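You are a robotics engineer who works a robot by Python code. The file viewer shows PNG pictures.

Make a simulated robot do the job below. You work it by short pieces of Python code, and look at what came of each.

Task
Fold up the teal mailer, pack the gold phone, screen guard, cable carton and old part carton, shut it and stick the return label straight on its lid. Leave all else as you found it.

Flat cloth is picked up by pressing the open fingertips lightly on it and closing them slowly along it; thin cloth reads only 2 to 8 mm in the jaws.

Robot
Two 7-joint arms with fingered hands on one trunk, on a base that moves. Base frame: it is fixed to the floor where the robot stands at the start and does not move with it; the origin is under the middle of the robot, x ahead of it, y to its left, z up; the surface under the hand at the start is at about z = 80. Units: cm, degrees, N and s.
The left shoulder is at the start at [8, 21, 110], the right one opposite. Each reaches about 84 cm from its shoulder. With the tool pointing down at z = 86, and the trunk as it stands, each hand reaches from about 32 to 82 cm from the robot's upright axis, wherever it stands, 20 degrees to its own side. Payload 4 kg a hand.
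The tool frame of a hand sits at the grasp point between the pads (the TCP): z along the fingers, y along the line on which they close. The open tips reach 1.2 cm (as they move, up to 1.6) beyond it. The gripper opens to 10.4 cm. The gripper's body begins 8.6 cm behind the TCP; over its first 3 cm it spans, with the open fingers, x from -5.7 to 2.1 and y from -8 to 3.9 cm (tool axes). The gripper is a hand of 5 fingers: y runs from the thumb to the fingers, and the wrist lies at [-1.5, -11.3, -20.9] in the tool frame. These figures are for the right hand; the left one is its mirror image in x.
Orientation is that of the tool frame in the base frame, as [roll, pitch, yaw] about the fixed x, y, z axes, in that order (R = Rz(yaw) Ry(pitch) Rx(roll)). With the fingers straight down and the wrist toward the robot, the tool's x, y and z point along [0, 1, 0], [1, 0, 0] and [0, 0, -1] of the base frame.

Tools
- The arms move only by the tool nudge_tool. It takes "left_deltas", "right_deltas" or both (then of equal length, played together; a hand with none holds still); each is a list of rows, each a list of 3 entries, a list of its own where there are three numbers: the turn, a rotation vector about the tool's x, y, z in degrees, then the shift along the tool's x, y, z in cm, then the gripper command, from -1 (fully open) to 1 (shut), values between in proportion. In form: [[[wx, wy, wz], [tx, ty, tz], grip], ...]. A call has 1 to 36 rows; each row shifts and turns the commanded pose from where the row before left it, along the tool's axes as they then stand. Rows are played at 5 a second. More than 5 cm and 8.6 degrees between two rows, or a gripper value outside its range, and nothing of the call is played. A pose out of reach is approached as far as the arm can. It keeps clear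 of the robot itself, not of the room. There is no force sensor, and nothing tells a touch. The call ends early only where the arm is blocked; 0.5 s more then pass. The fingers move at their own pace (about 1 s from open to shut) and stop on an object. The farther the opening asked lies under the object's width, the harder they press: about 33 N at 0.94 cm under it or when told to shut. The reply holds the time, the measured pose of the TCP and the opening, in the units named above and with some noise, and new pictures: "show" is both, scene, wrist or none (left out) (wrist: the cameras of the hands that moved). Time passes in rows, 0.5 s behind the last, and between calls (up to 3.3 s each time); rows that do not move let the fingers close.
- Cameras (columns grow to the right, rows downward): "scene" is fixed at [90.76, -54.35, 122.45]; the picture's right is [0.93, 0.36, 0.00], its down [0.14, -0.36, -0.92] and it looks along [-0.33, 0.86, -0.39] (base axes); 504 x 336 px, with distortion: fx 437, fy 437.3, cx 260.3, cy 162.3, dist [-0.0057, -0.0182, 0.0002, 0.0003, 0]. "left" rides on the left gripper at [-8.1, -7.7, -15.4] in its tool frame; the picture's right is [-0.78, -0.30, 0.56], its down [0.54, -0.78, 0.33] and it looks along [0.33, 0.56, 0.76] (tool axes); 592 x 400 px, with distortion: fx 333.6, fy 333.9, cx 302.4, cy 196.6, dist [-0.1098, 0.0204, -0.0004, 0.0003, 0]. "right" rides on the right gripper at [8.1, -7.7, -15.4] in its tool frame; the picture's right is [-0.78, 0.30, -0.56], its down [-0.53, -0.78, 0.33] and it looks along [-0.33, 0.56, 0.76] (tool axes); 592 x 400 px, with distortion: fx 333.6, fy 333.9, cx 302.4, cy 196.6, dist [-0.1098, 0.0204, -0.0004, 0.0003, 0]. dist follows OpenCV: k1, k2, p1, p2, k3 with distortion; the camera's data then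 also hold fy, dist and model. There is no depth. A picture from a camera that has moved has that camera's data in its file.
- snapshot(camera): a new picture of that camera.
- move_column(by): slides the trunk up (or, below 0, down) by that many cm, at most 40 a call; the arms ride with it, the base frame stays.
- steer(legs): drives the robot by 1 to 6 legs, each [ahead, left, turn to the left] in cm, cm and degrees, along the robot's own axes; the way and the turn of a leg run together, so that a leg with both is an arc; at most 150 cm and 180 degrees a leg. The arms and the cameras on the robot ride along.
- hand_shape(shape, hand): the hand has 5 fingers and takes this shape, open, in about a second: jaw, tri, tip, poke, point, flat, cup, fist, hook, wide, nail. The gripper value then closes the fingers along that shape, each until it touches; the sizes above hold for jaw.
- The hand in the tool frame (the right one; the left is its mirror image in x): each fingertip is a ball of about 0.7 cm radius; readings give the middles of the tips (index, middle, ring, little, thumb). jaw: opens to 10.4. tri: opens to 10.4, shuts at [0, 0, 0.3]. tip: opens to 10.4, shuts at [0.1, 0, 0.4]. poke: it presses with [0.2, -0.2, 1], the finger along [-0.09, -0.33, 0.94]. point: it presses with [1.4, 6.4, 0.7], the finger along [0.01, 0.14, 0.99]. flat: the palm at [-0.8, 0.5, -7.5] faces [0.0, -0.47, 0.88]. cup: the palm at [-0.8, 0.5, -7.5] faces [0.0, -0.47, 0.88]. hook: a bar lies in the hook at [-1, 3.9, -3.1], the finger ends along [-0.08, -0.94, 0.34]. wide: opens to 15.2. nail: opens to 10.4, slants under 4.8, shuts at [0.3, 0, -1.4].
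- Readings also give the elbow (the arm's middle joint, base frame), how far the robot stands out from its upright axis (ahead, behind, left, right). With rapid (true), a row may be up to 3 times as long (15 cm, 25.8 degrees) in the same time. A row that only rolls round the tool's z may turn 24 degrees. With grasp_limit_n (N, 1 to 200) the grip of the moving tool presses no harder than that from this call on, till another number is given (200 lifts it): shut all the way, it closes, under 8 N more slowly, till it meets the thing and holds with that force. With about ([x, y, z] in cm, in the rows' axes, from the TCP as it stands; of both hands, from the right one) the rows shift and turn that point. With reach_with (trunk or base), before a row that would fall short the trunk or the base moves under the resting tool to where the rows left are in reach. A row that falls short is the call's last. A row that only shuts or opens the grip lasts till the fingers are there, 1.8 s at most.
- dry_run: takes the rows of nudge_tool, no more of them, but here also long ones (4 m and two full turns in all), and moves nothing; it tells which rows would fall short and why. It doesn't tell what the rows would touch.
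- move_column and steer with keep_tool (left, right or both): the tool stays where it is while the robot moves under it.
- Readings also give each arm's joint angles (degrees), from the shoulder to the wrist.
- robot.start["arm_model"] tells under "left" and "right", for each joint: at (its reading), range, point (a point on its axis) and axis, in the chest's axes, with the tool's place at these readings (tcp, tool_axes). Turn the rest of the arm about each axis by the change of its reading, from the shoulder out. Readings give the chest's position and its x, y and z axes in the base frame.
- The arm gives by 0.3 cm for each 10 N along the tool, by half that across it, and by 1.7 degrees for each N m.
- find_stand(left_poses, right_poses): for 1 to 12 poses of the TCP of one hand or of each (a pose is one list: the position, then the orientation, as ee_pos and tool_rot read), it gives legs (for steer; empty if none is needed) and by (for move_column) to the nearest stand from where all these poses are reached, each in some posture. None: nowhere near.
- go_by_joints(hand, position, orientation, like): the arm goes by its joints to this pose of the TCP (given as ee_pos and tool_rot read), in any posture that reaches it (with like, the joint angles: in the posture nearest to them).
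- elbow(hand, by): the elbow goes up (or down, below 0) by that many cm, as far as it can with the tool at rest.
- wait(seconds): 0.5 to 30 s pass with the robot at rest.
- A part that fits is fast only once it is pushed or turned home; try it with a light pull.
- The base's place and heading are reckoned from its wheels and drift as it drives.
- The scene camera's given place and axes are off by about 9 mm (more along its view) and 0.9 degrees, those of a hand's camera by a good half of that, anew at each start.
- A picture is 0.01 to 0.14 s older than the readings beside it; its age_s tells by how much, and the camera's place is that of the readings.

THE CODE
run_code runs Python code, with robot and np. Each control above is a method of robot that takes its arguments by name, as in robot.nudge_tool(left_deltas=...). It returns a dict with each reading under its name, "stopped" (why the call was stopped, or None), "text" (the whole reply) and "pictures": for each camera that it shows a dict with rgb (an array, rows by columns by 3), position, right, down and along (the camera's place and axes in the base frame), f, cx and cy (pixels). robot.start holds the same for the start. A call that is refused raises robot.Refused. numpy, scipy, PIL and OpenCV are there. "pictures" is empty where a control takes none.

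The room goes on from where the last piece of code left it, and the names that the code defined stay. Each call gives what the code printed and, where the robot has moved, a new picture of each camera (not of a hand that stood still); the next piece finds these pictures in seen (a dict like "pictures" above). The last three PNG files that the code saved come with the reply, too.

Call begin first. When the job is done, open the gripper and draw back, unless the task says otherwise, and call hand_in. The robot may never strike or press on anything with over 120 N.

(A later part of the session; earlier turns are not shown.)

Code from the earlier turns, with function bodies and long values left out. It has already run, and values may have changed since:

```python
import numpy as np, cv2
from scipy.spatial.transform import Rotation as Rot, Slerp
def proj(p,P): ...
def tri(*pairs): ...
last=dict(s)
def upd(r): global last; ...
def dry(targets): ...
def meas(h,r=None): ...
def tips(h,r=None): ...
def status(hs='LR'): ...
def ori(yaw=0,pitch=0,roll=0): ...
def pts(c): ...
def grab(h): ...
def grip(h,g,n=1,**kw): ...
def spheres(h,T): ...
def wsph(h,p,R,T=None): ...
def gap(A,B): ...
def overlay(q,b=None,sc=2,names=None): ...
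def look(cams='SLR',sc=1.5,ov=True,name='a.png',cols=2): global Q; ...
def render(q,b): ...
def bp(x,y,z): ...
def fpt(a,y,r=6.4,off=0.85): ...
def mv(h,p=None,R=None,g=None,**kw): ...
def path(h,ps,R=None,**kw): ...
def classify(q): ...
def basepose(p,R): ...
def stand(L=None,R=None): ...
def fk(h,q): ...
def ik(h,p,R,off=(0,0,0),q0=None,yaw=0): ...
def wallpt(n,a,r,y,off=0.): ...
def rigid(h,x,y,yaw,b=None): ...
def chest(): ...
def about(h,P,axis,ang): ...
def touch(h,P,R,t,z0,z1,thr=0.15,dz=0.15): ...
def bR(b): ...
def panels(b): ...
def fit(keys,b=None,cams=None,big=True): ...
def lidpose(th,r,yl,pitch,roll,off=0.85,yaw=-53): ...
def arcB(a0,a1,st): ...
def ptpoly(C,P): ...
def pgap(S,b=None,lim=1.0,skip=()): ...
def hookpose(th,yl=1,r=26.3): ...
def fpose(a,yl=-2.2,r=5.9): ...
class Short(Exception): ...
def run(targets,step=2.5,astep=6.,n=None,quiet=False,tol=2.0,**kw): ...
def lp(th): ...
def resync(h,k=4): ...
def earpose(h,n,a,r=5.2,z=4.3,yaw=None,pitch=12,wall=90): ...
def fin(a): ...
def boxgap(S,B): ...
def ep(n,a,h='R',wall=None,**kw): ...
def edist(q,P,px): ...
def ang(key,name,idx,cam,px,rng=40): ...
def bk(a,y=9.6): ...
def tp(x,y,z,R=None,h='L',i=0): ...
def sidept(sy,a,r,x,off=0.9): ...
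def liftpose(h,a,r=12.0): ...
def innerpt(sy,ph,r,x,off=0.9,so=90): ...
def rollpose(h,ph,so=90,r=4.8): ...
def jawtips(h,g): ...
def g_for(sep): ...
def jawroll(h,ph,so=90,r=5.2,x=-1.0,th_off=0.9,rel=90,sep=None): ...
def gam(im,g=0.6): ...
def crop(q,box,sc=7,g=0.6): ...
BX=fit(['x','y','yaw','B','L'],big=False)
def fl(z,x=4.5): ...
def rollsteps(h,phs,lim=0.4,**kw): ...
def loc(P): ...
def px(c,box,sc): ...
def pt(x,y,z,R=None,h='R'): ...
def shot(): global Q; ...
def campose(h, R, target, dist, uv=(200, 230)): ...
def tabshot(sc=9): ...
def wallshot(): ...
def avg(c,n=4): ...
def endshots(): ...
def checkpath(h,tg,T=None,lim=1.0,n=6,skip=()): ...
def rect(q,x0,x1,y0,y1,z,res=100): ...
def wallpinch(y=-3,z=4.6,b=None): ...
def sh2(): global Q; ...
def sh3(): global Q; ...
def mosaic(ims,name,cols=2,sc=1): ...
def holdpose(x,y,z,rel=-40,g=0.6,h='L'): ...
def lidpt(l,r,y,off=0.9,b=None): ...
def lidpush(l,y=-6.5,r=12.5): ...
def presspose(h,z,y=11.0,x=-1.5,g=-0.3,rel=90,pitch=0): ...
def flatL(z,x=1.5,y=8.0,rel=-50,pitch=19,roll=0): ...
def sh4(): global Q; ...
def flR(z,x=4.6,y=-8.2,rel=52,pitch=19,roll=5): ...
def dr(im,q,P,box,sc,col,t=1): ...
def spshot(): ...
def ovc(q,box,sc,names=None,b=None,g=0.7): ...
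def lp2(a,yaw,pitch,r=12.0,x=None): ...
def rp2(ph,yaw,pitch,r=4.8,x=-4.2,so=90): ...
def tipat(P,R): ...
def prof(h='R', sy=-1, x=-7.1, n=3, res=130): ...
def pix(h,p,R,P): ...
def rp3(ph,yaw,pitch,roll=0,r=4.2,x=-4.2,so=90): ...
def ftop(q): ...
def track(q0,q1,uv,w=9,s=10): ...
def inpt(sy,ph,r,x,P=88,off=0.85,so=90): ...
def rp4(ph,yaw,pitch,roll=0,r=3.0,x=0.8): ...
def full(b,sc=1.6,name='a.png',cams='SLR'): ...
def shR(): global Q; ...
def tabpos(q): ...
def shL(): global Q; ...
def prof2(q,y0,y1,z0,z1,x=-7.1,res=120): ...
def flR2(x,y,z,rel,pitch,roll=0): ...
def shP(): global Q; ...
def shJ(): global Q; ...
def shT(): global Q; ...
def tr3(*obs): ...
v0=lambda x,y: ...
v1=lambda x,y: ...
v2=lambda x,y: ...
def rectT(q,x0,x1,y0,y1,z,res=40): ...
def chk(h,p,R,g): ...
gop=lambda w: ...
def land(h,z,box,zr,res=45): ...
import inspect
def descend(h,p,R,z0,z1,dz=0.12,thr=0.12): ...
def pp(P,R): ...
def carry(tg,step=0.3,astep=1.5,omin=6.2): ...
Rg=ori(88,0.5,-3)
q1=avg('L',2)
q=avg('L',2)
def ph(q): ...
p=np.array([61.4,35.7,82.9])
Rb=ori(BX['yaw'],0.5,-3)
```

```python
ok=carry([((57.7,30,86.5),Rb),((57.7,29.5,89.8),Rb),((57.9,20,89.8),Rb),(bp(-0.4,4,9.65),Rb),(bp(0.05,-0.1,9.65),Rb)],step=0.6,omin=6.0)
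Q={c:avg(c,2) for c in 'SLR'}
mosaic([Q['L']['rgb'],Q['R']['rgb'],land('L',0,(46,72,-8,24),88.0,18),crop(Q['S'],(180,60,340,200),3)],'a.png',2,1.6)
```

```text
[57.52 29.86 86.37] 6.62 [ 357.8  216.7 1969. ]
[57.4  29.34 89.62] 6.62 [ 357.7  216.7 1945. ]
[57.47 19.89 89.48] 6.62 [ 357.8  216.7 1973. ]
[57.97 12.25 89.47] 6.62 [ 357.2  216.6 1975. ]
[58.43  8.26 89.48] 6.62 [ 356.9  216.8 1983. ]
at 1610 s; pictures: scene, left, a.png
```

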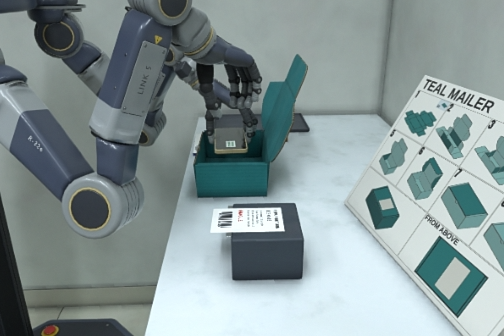

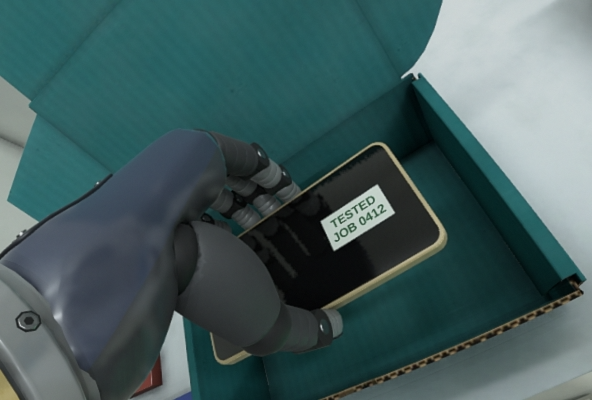

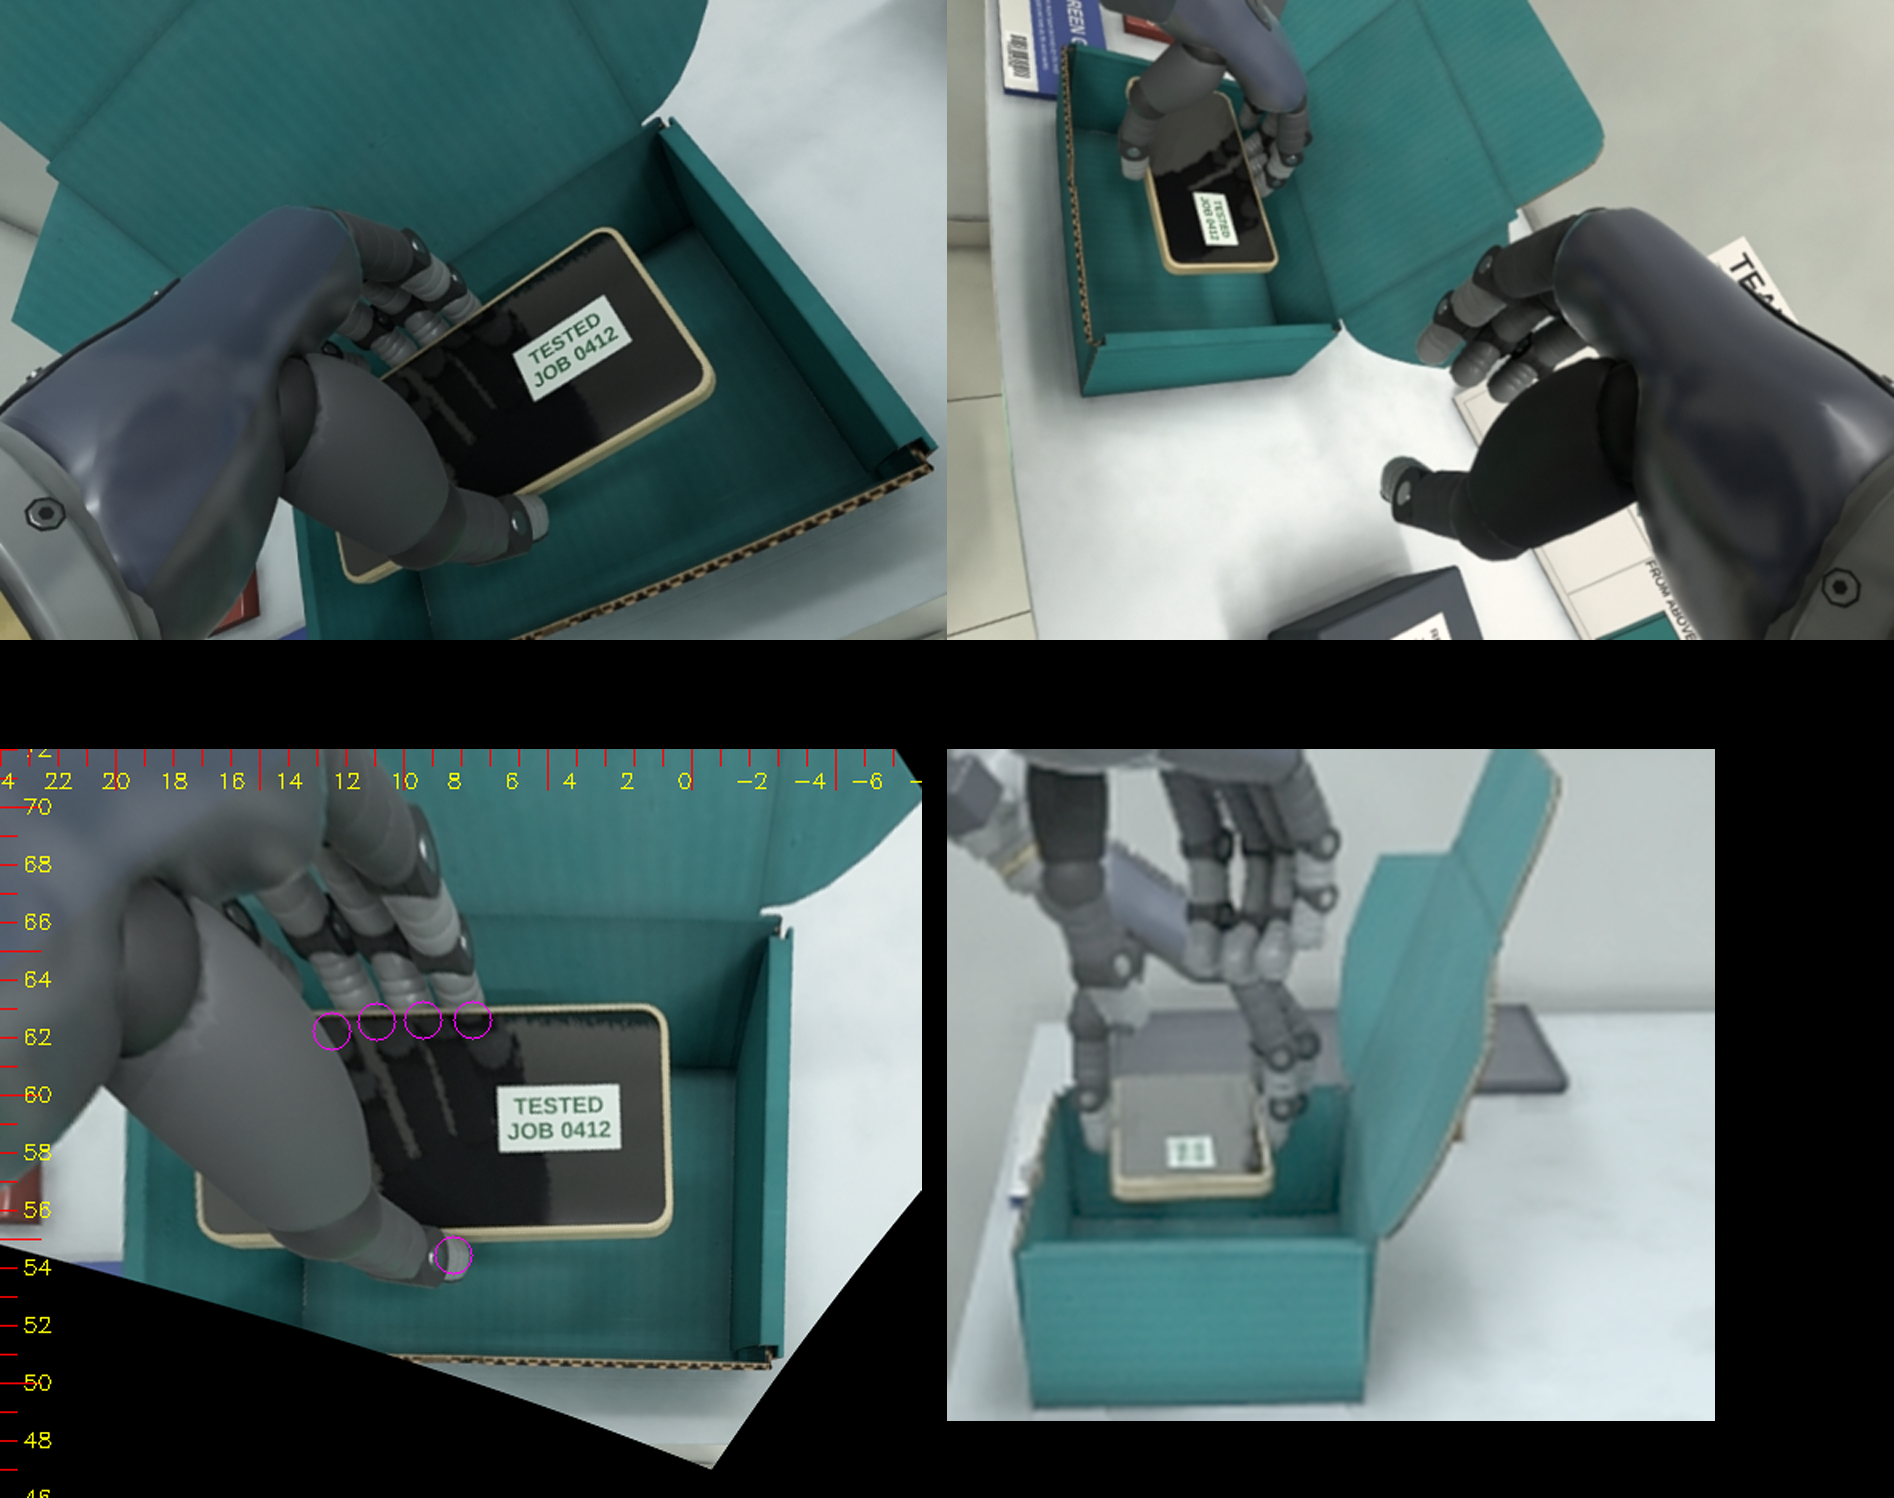

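```python
Rb=ori(BX['yaw']-1.5,0.5,-3)
ok=carry([(bp(0.15,-0.2,6),Rb),(bp(0.15,-0.2,3.2),Rb)],step=0.5,omin=6.0)
for z in (82.6,82.1,81.8,81.6,81.4):
    p=bp(0.15,-0.2,0); p[2]=z
    mv('L',p,Rb,step=0.25,quiet=True); print(z,np.round(meas('L')[0]-p,2),last['left_opening'],ph(grab('L')))
    if meas('L')[0][2]>z+0.0: break
Q={c:avg(c,2) for c in 'SLR'}
mosaic([Q['L']['rgb'],Q['R']['rgb']],'a.png',2,1.6)
```

```text
[58.45  7.9  85.87] 6.62 [ 356.9  216.9 1932. ]
[58.48  8.01 83.09] 6.62 [ 357.   216.9 1978. ]
82.6 [-0.26  0.01 -0.55] 6.62 [ 356.8  216.9 2001. ]
82.1 [-0.29 -0.07 -0.31] 6.62 [ 356.7  216.9 1800. ]
81.8 [-0.3  -0.11 -0.26] 6.62 [ 356.5  217.  1853. ]
81.6 [-0.29 -0.1  -0.08] 6.66 [ 356.6  217.  1851. ]
81.4 [-0.27 -0.11  0.11] 6.65 [ 356.8  217.4 1804. ]
at 1617 s; pictures: scene, left, a.png
```

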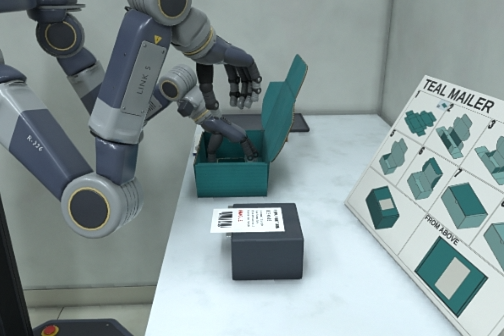

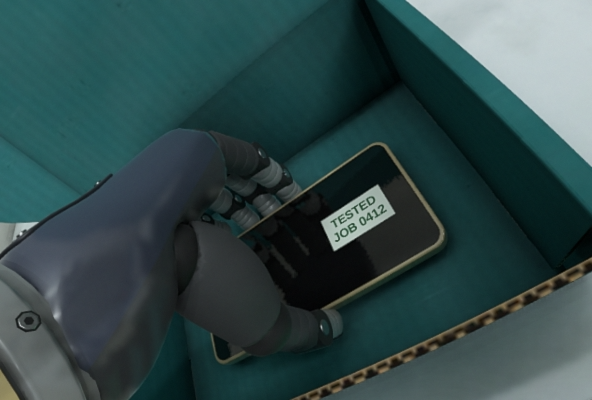

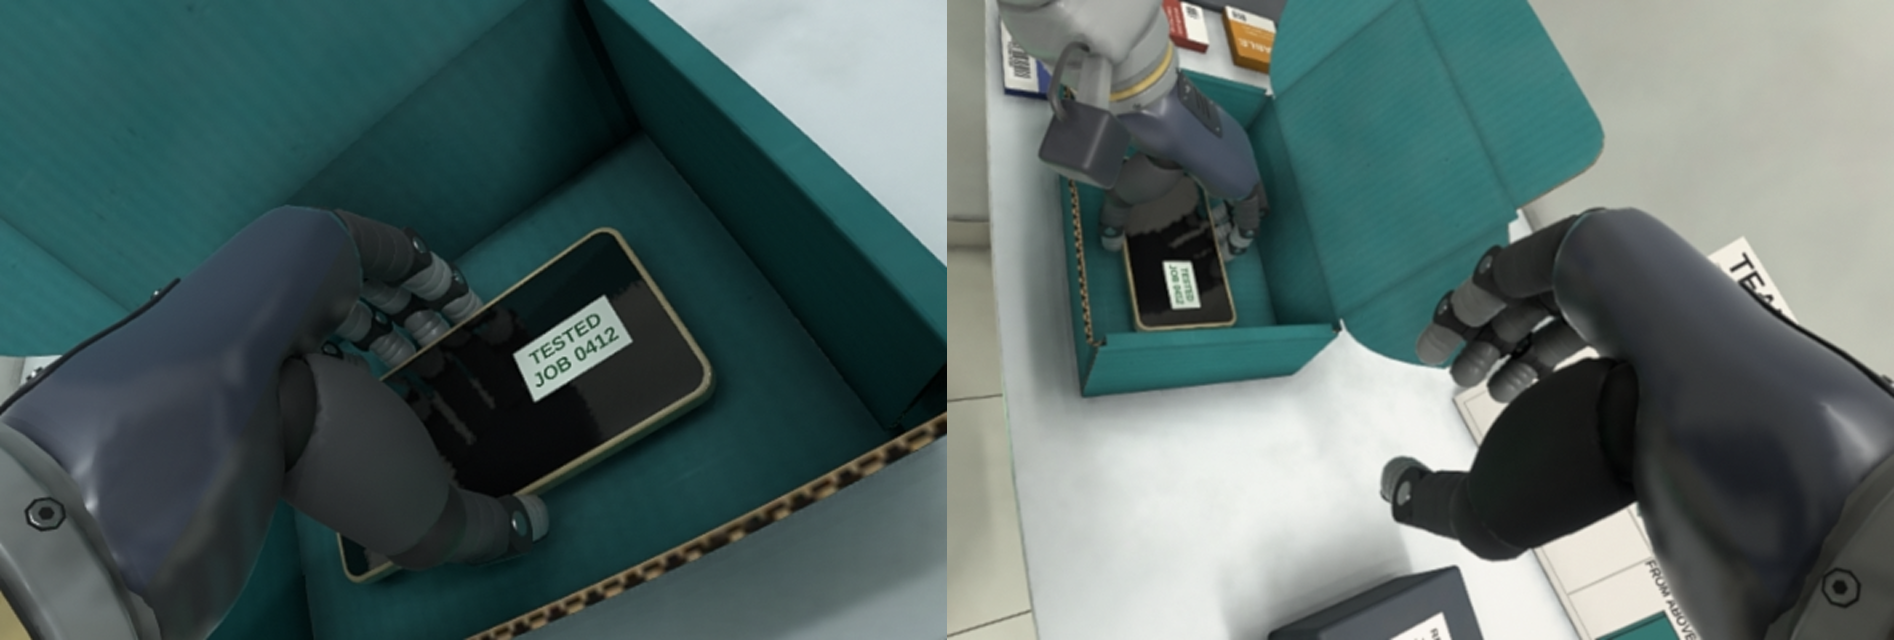

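```python
p[2]=81.75; mv('L',p,Rb,quiet=True)
grip('L',gop(7.2),n=3); grip('L',gop(8.0),n=3)
mv('L',bp(0.15,-0.2,10),Rb,step=1,quiet=True)
Q={c:avg(c,3) for c in 'LR'}
a=Q['L']['rgb']; r_=Q['R']['rgb']
R0=ori(1.5,0,-3)
run({'L':[(np.array([57,22,91]),R0,gop(9.4)),(np.array([52.1,29.5,88]),R0,None),(np.array([52.1,29.5,83.3]),R0,None)]})
b=land('L',0,(44,66,18,42),81.0,28); print(np.round(tips('L'),2))
mosaic([gam(a,0.7),r_,b],'a.png',2,1.4)
```

```text
L pos [51.83 29.27 82.97] err [-0.27 -0.23 -0.33] aerr 0.5 open 9.45 j [55, 11, -32, 123, 20, -96, -10] elb [19. 25. 82.]
[[57.19 28.81 82.65]
 [57.23 30.49 82.57]
 [57.21 32.24 82.89]
 [57.11 33.82 84.5 ]
 [46.35 29.14 82.57]]
at 1625 s; pictures: scene, left, a.png
```

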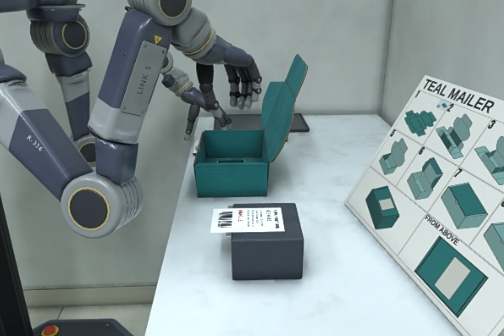

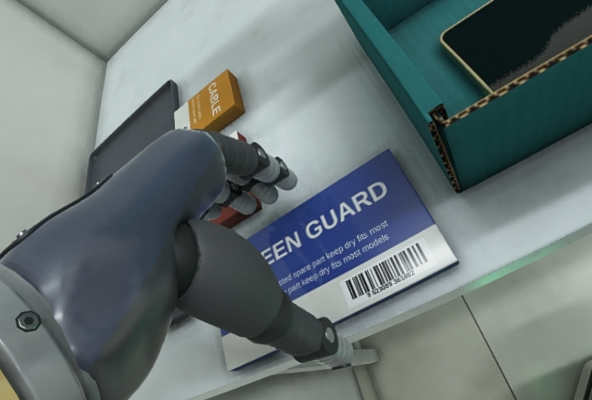

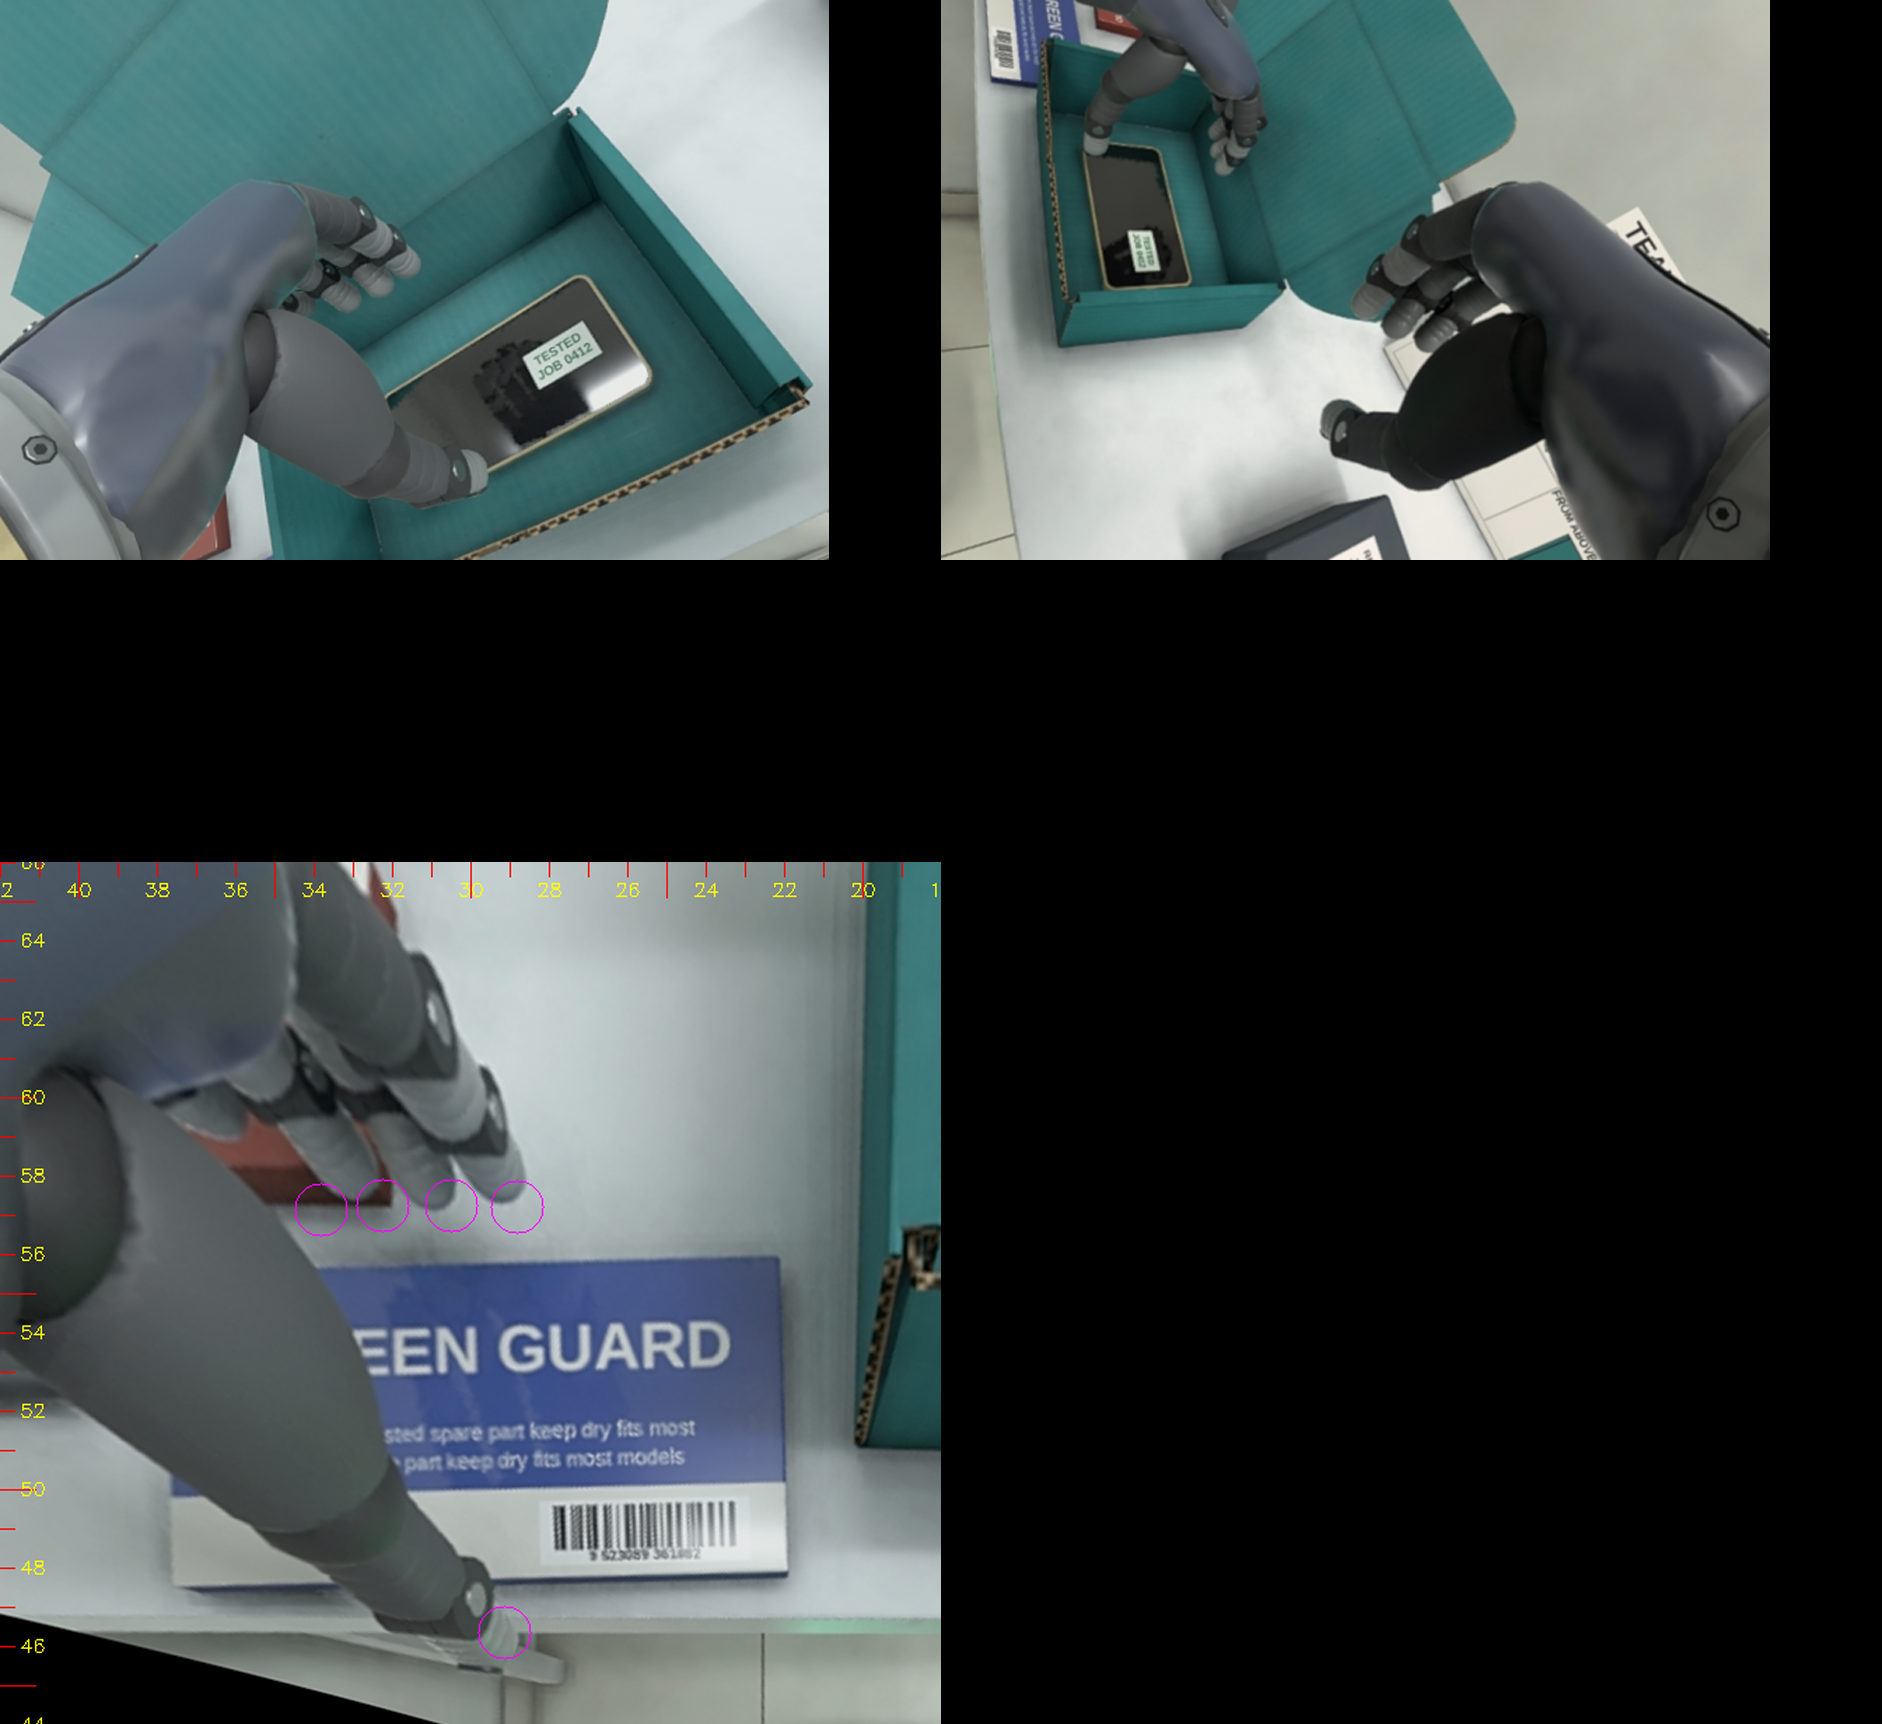

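```python
mv('L',np.array([52.1,29.7,83.0]),R0,gop(8.8),n=3,quiet=True)
mv('L',np.array([52.1,29.7,81.35]),R0,step=0.35); print(np.round(tips('L'),2))
grip('L',1,n=6,grasp_limit_n=10); status('L'); print(np.round(tips('L'),2))
mv('L',np.array([52.1,29.7,82.5]),R0,step=0.3)
q0=avg('L',2)
p=np.array([52.1,29.7,82.5])
run({'L':[(p+[0.5,1,0.7],R0,None),(p,R0,None)]},step=1.3)
q=avg('L',2)
mosaic([q0['rgb'],q['rgb']],'a.png',2,1.6)
```

```text
L pos [51.71 29.51 81.17] err [-0.39 -0.19 -0.18] aerr 0.8 open 8.96 j [56, 8, -32, 122, 19, -92, -14] elb [18. 23. 82.]
[[56.84 29.03 80.88]
 [56.81 30.76 80.81]
 [56.84 32.39 81.17]
 [56.78 34.02 82.63]
 [46.49 29.35 80.85]]
L pos [51.75 29.52 81.15] err [-0.35 -0.18 -0.2 ] aerr 0.8 open 8.1 j [56, 8, -32, 122, 19, -92, -14] elb [18. 23. 82.]
[[56.24 29.07 80.85]
 [56.34 30.71 80.84]
 [56.08 32.46 81.09]
 [55.89 34.02 82.25]
 [46.99 29.3  80.66]]
L pos [51.82 29.57 82.11] err [-0.28 -0.13 -0.39] aerr 0.6 open 7.98 j [56, 10, -31, 122, 20, -94, -12] elb [19. 24. 82.]
L pos [51.84 29.6  82.08] err [-0.26 -0.1  -0.42] aerr 0.5 open 7.85 j [58, 10, -34, 122, 20, -94, -12] elb [18. 25. 82.]
at 1631 s; pictures: scene, left, a.png
```

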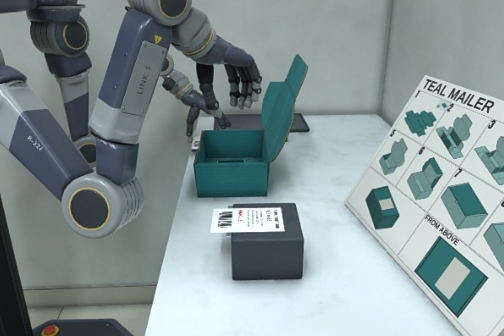

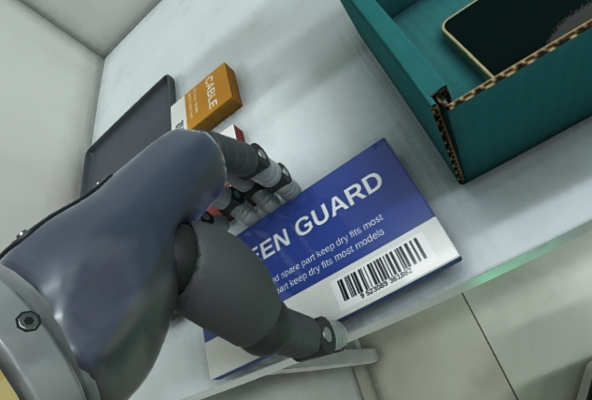

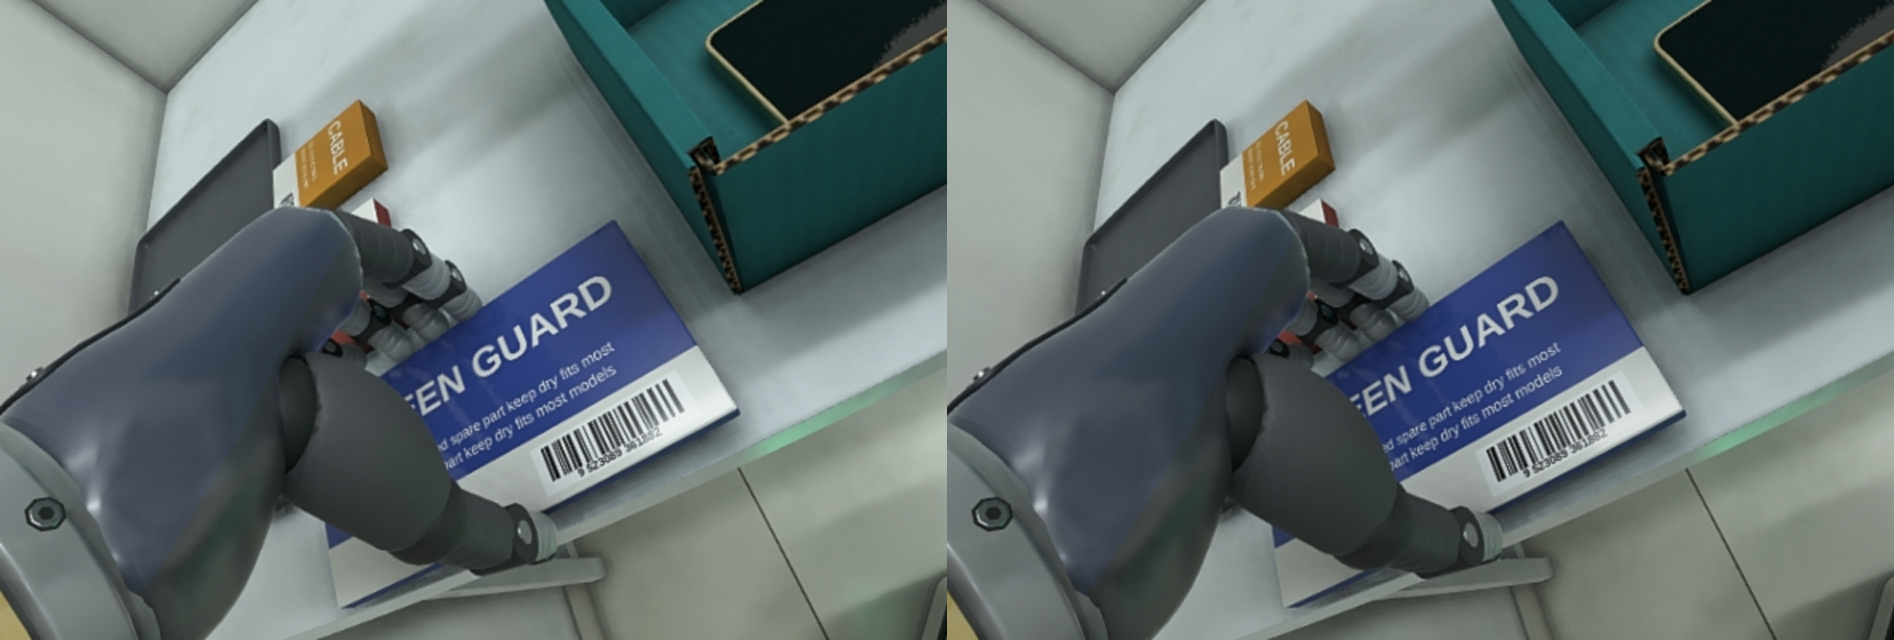

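```python
Rb=ori(BX['yaw'],0,-3)
ph0=ph; ph=lambda q:''
ok=carry([((54,30,84),R0),((57,30,90.2),Rb),((57.7,20,90.2),Rb),(bp(-0.4,4,10.05),Rb),(bp(0.25,-0.1,10.05),Rb)],step=0.8,omin=7)
if ok:
    a=land('L',0,(46,72,-8,24),89.0,18)
    ok=carry([(bp(0.25,-0.1,4.0),Rb)],step=0.6,omin=7)
    for z in (83.3,83.0,82.75,82.5,82.3):
        p=bp(0.25,-0.1,0); p[2]=z
        mv('L',p,Rb,step=0.25,quiet=True); print(z,np.round(meas('L')[0]-p,2),last['left_opening'])
        if meas('L')[0][2]>z-0.1: break
Q={c:avg(c,2) for c in 'LR'}
mosaic([Q['L']['rgb'],Q['R']['rgb'],a],'a.png',2,1.6)
```

```text
[53.67 29.71 83.64] 7.85 
[56.53 29.81 89.85] 7.87 
[57.34 19.71 89.99] 8.07 
[58.03 12.1  89.89] 5.18 
LOST
at 1642 s; pictures: scene, left, a.png
```

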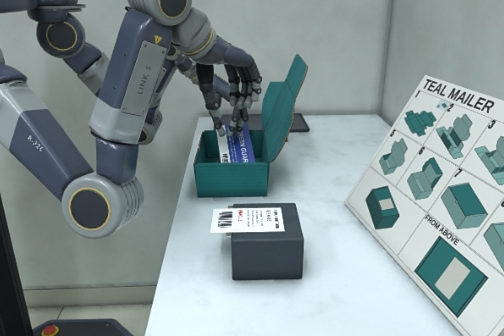

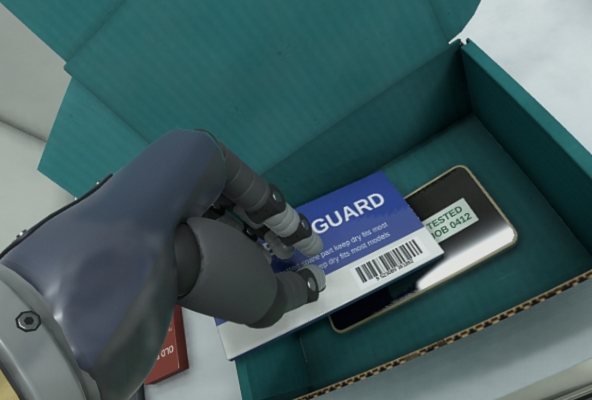

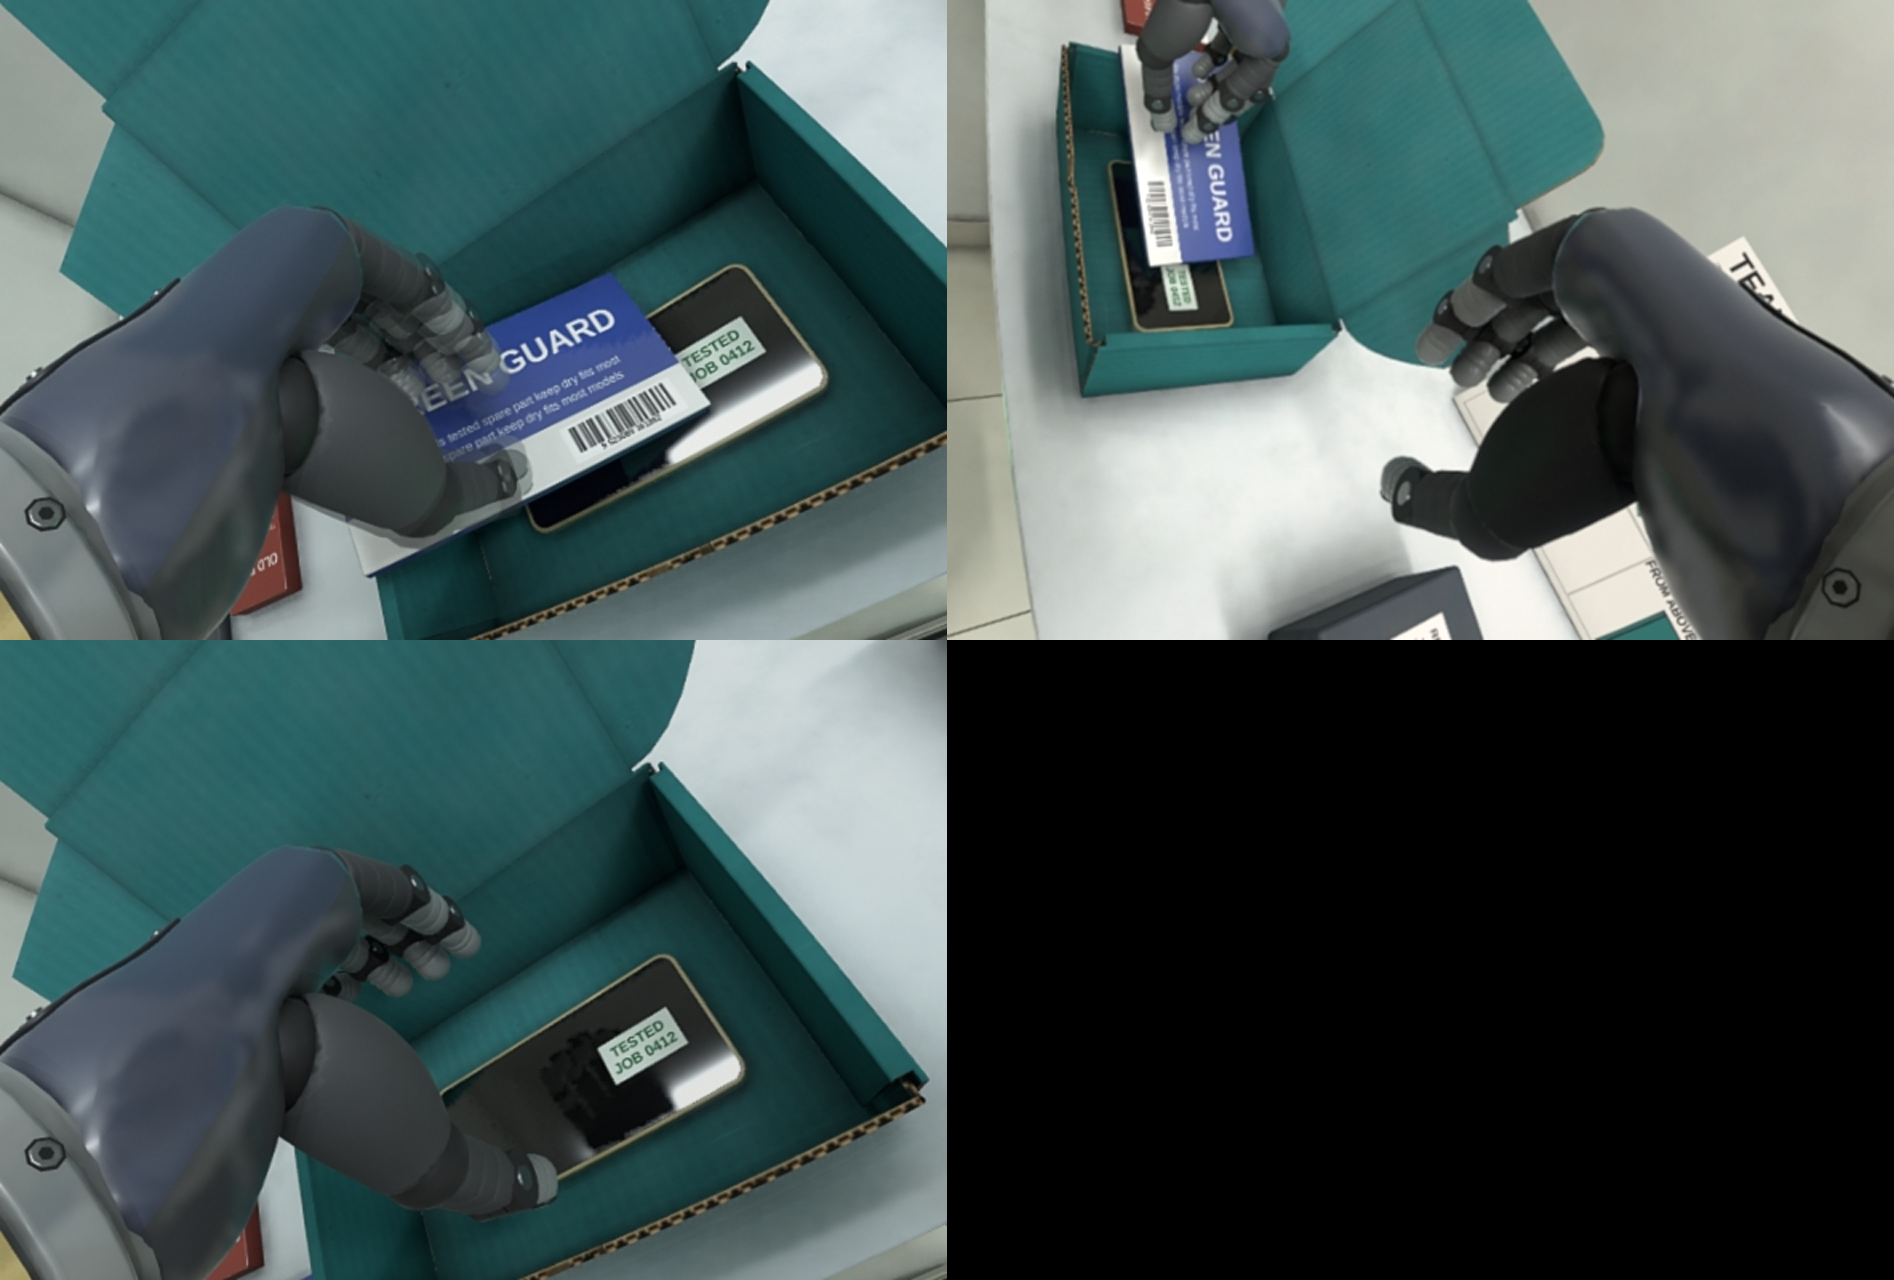

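```python
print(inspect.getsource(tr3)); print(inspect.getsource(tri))
Q={c:avg(c,2) for c in 'LR'}
pts={}
for n,l,r in [('rb',(612,272),(1253,256)),('rf',(709,404),(1148,265)),('lf',(366,572),(1119,45))]:
    o=tri([(Q['L'],np.array(l)/1.6),(Q['R'],(np.array(r)-[947,0])/1.6)]) if True else None
    print(n,o); pts[n]=o
```

```text
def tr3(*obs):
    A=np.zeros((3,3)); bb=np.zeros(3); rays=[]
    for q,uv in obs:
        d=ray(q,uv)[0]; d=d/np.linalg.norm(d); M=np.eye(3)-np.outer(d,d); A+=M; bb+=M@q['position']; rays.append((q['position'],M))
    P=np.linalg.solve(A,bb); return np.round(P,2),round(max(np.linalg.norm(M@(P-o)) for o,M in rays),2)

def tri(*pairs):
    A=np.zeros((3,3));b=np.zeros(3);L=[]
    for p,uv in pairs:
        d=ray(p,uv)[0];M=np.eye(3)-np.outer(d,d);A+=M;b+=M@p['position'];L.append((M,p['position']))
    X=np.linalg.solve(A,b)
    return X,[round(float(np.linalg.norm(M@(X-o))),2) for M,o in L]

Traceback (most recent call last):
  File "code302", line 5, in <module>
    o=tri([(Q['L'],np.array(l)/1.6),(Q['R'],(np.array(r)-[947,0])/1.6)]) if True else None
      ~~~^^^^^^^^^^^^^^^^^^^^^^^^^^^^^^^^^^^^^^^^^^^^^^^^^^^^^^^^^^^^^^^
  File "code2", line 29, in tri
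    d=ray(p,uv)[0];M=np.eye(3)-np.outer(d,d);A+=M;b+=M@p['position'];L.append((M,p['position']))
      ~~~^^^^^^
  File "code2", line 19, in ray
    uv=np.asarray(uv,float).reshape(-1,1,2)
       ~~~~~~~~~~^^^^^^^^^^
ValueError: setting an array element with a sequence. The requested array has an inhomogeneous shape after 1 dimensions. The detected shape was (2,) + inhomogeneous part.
at 1642 s; pictures: none, as the robot has not moved
```

```python
for n,l,r in [('rb',(612,272),(1253,256)),('rf',(709,404),(1148,265)),('lf',(366,572),(1119,45))]:
    o=tr3((Q['L'],np.array(l)/1.6),(Q['R'],(np.array(r)-[947,0])/1.6))
    print(n,o); pts[n]=o[0]
u=pts['lf']-pts['rf']; v=pts['rb']-pts['rf']; print(np.linalg.norm(u),np.linalg.norm(v),u,v)
mosaic([crop(Q['L'],(200,140,480,400),3),crop(Q['R'],(40,0,280,260),3)],'a.png',2,1)
```

```text
rb (array([64.31,  6.11, 82.56]), np.float64(0.05))
rf (array([56.27,  5.47, 82.1 ]), np.float64(0.0))
lf (array([54.49, 19.1 , 89.33]), np.float64(0.03))
15.531200855053035 8.078539471959024 [-1.78 13.63  7.23] [8.04 0.64 0.46]
at 1642 s; pictures: a.png
```

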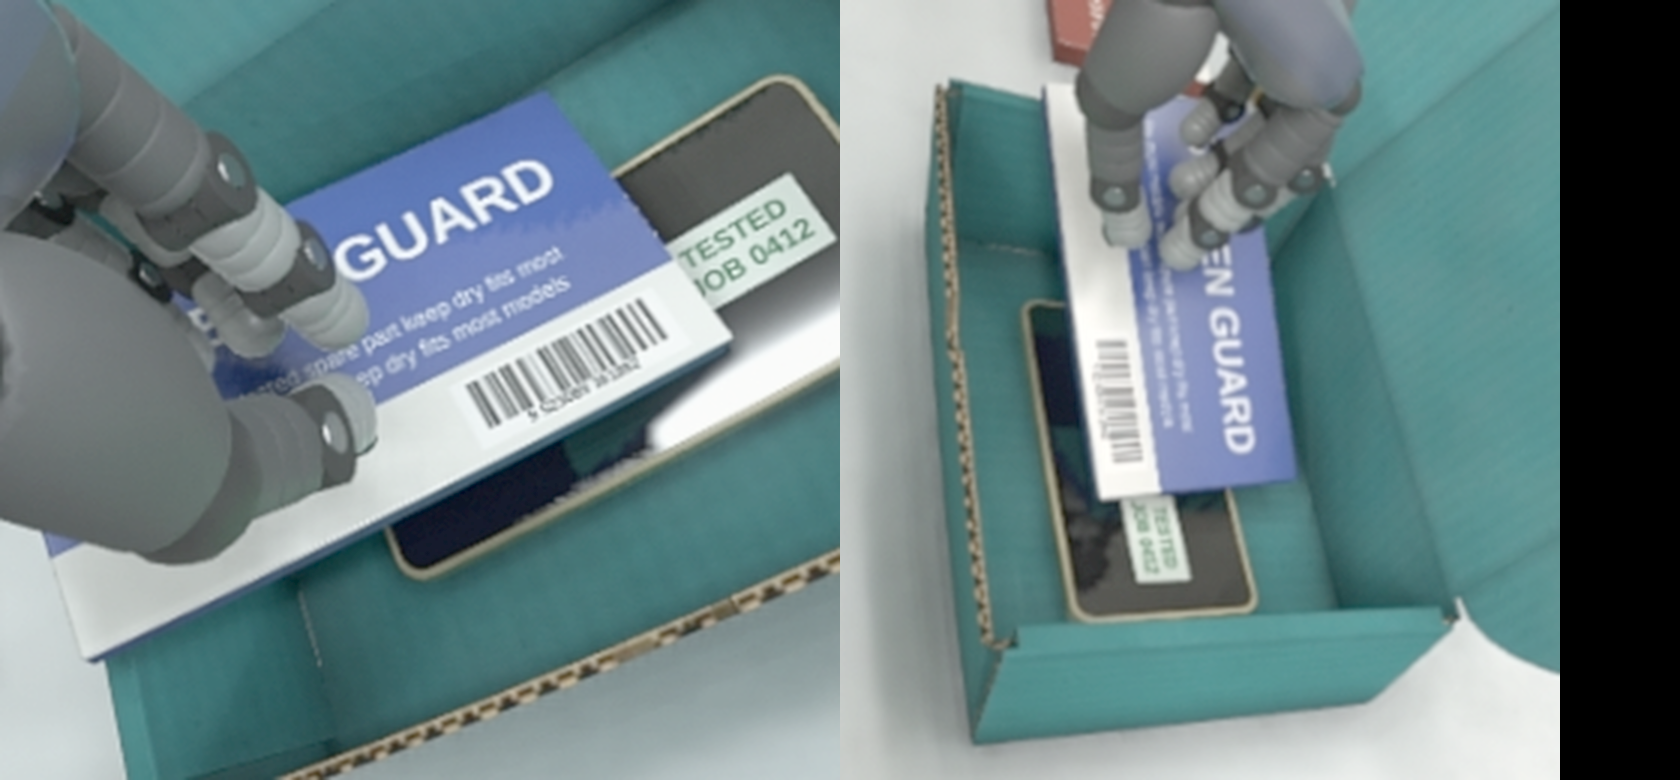

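```python
cg=pts['rf']+u/2+v/2+np.array([0,0,0.15])
ux=u/np.linalg.norm(u); vy=v-ux*(v@ux); vy[2]*=0.5; vy-=ux*(vy@ux); vy/=np.linalg.norm(vy); tz=np.cross(ux,vy)
Rq=np.stack([ux,vy,tz],1); print(np.round(Rq,2),np.round(ori(6,0,28),2))
Rq2=Rq@Rot.from_rotvec([0,0,0]).as_matrix()
pq=cg+tz*0.5-ux*0.4
print(pq, chk('L',pq,Rq,gop(9.2)))
tg=[(np.array([58.2,10,92]),ori(3,0,14),gop(9.2)),(pq-tz*4,Rq,None),(pq,Rq,None)]
checkpath('L',tg,jawtips('L',gop(9.2)),lim=1.5); print(dry({'L':tg}))
```

```text
[[-0.11  0.99 -0.02]
 [ 0.88  0.11  0.47]
 [ 0.47  0.04 -0.88]] [[-0.09  0.99 -0.05]
 [ 0.88  0.1   0.47]
 [ 0.47  0.   -0.88]]
[59.44 12.49 85.47] ('ymax 16.9 lt5', {'F': (1.6, 'th2'), 'B': (0.8, 'ix3'), 'L': (0.7, 'md2')}, (0.0, [5, 37, -49, 100, -20, -113, 28], [36.0, 24.0, 87.0], [48.0, 3.0, 104.0]), [[64.4, 12.8, 85.1], [64.4, 14.1, 85.9], [63.8, 15.6, 86.8], [63.3, 16.1, 88.8], [54.3, 12.0, 85.0]])
{} minz 89.4 disp 22.6 tray 25.3 other 8.1 (0.0, [23, 70, -72, 108, 33, -113, 61], [44.0, 33.0, 101.0], [47.0, 6.0, 113.0])
{} minz 87.8 disp 16.4 tray 27.3 other 6.3 (0.0, [-17, 36, -21, 99, -35, -113, 14], [34.0, 17.0, 86.0], [48.0, 1.0, 108.0])
{'B': (0.8, 'ix3'), 'L': (0.7, 'md2')} minz 84.3 disp 16.3 tray 24.6 other 6.8 (0.0, [5, 37, -49, 100, -20, -113, 28], [36.0, 24.0, 87.0], [48.0, 3.0, 104.0])
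every row is in reach
left fingertips at the last pose, as now bent (base frame): [[49.2, 35.6, 84.5], [49.1, 37.3, 85.4], [48.3, 38.4, 86.5], [48.0, 39.1, 88.3], [47.6, 35.2, 84.8]]
at 1642 s; pictures: scene
```

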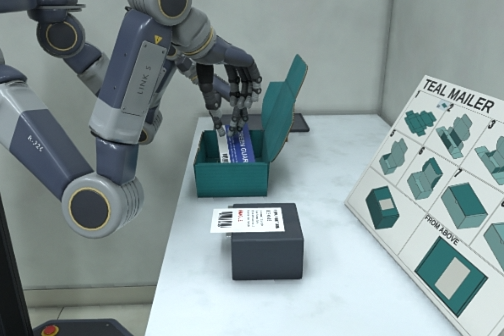

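```python
mv('L',np.array([58.2,11,92]),ori(0,0,0),gop(9.2),quiet=True)
r=upd(robot.steer(legs=[[-8,0,0]],keep_tool='both')); print(r['stopped']); resync('L',2); resync('R',2); status()
run({'L':[(np.array([58.6,10.3,91.5]),ori(3,0,14),None),(pq-tz*4,Rq,None)]},step=1.5,astep=4)
Q={c:avg(c,2) for c in 'LR'}
imL=Q['L']['rgb'].copy(); imR=Q['R']['rgb'].copy()
T_=jawtips('L',gop(9.2))@Rq.T+pq
for im,c in((imL,'L'),(imR,'R')):
    for P in [pts['rb'],pts['rf'],pts['lf']]: cv2.circle(im,tuple(np.round(proj(Q[c],P).ravel()).astype(int)),3,(255,0,0),1)
    for P in T_: cv2.circle(im,tuple(np.round(proj(Q[c],P).ravel()).astype(int)),8,(255,0,255),1)
mosaic([imL,imR],'a.png',2,1.6)
```

```text
None
L pos [57.7  10.85 91.55] err [-0.  0.  0.] aerr 0.0 open 9.13 j [15, 50, -39, 100, 15, -103, 31] elb [30. 28. 92.]
R pos [ 58.01 -13.24 102.57] err [0. 0. 0.] aerr 0.0 open 3.67 j [18, 61, -16, 90, 54, -104, -21] elb [ 33. -29.  96.]
L pos [59.38 10.59 89.28] err [-0.12 -0.03  0.28] aerr 0.5 open 9.13 j [5, 56, -54, 84, -3, -110, 35] elb [34. 24. 94.]
at 1650 s; pictures: scene, right, left, a.png
```

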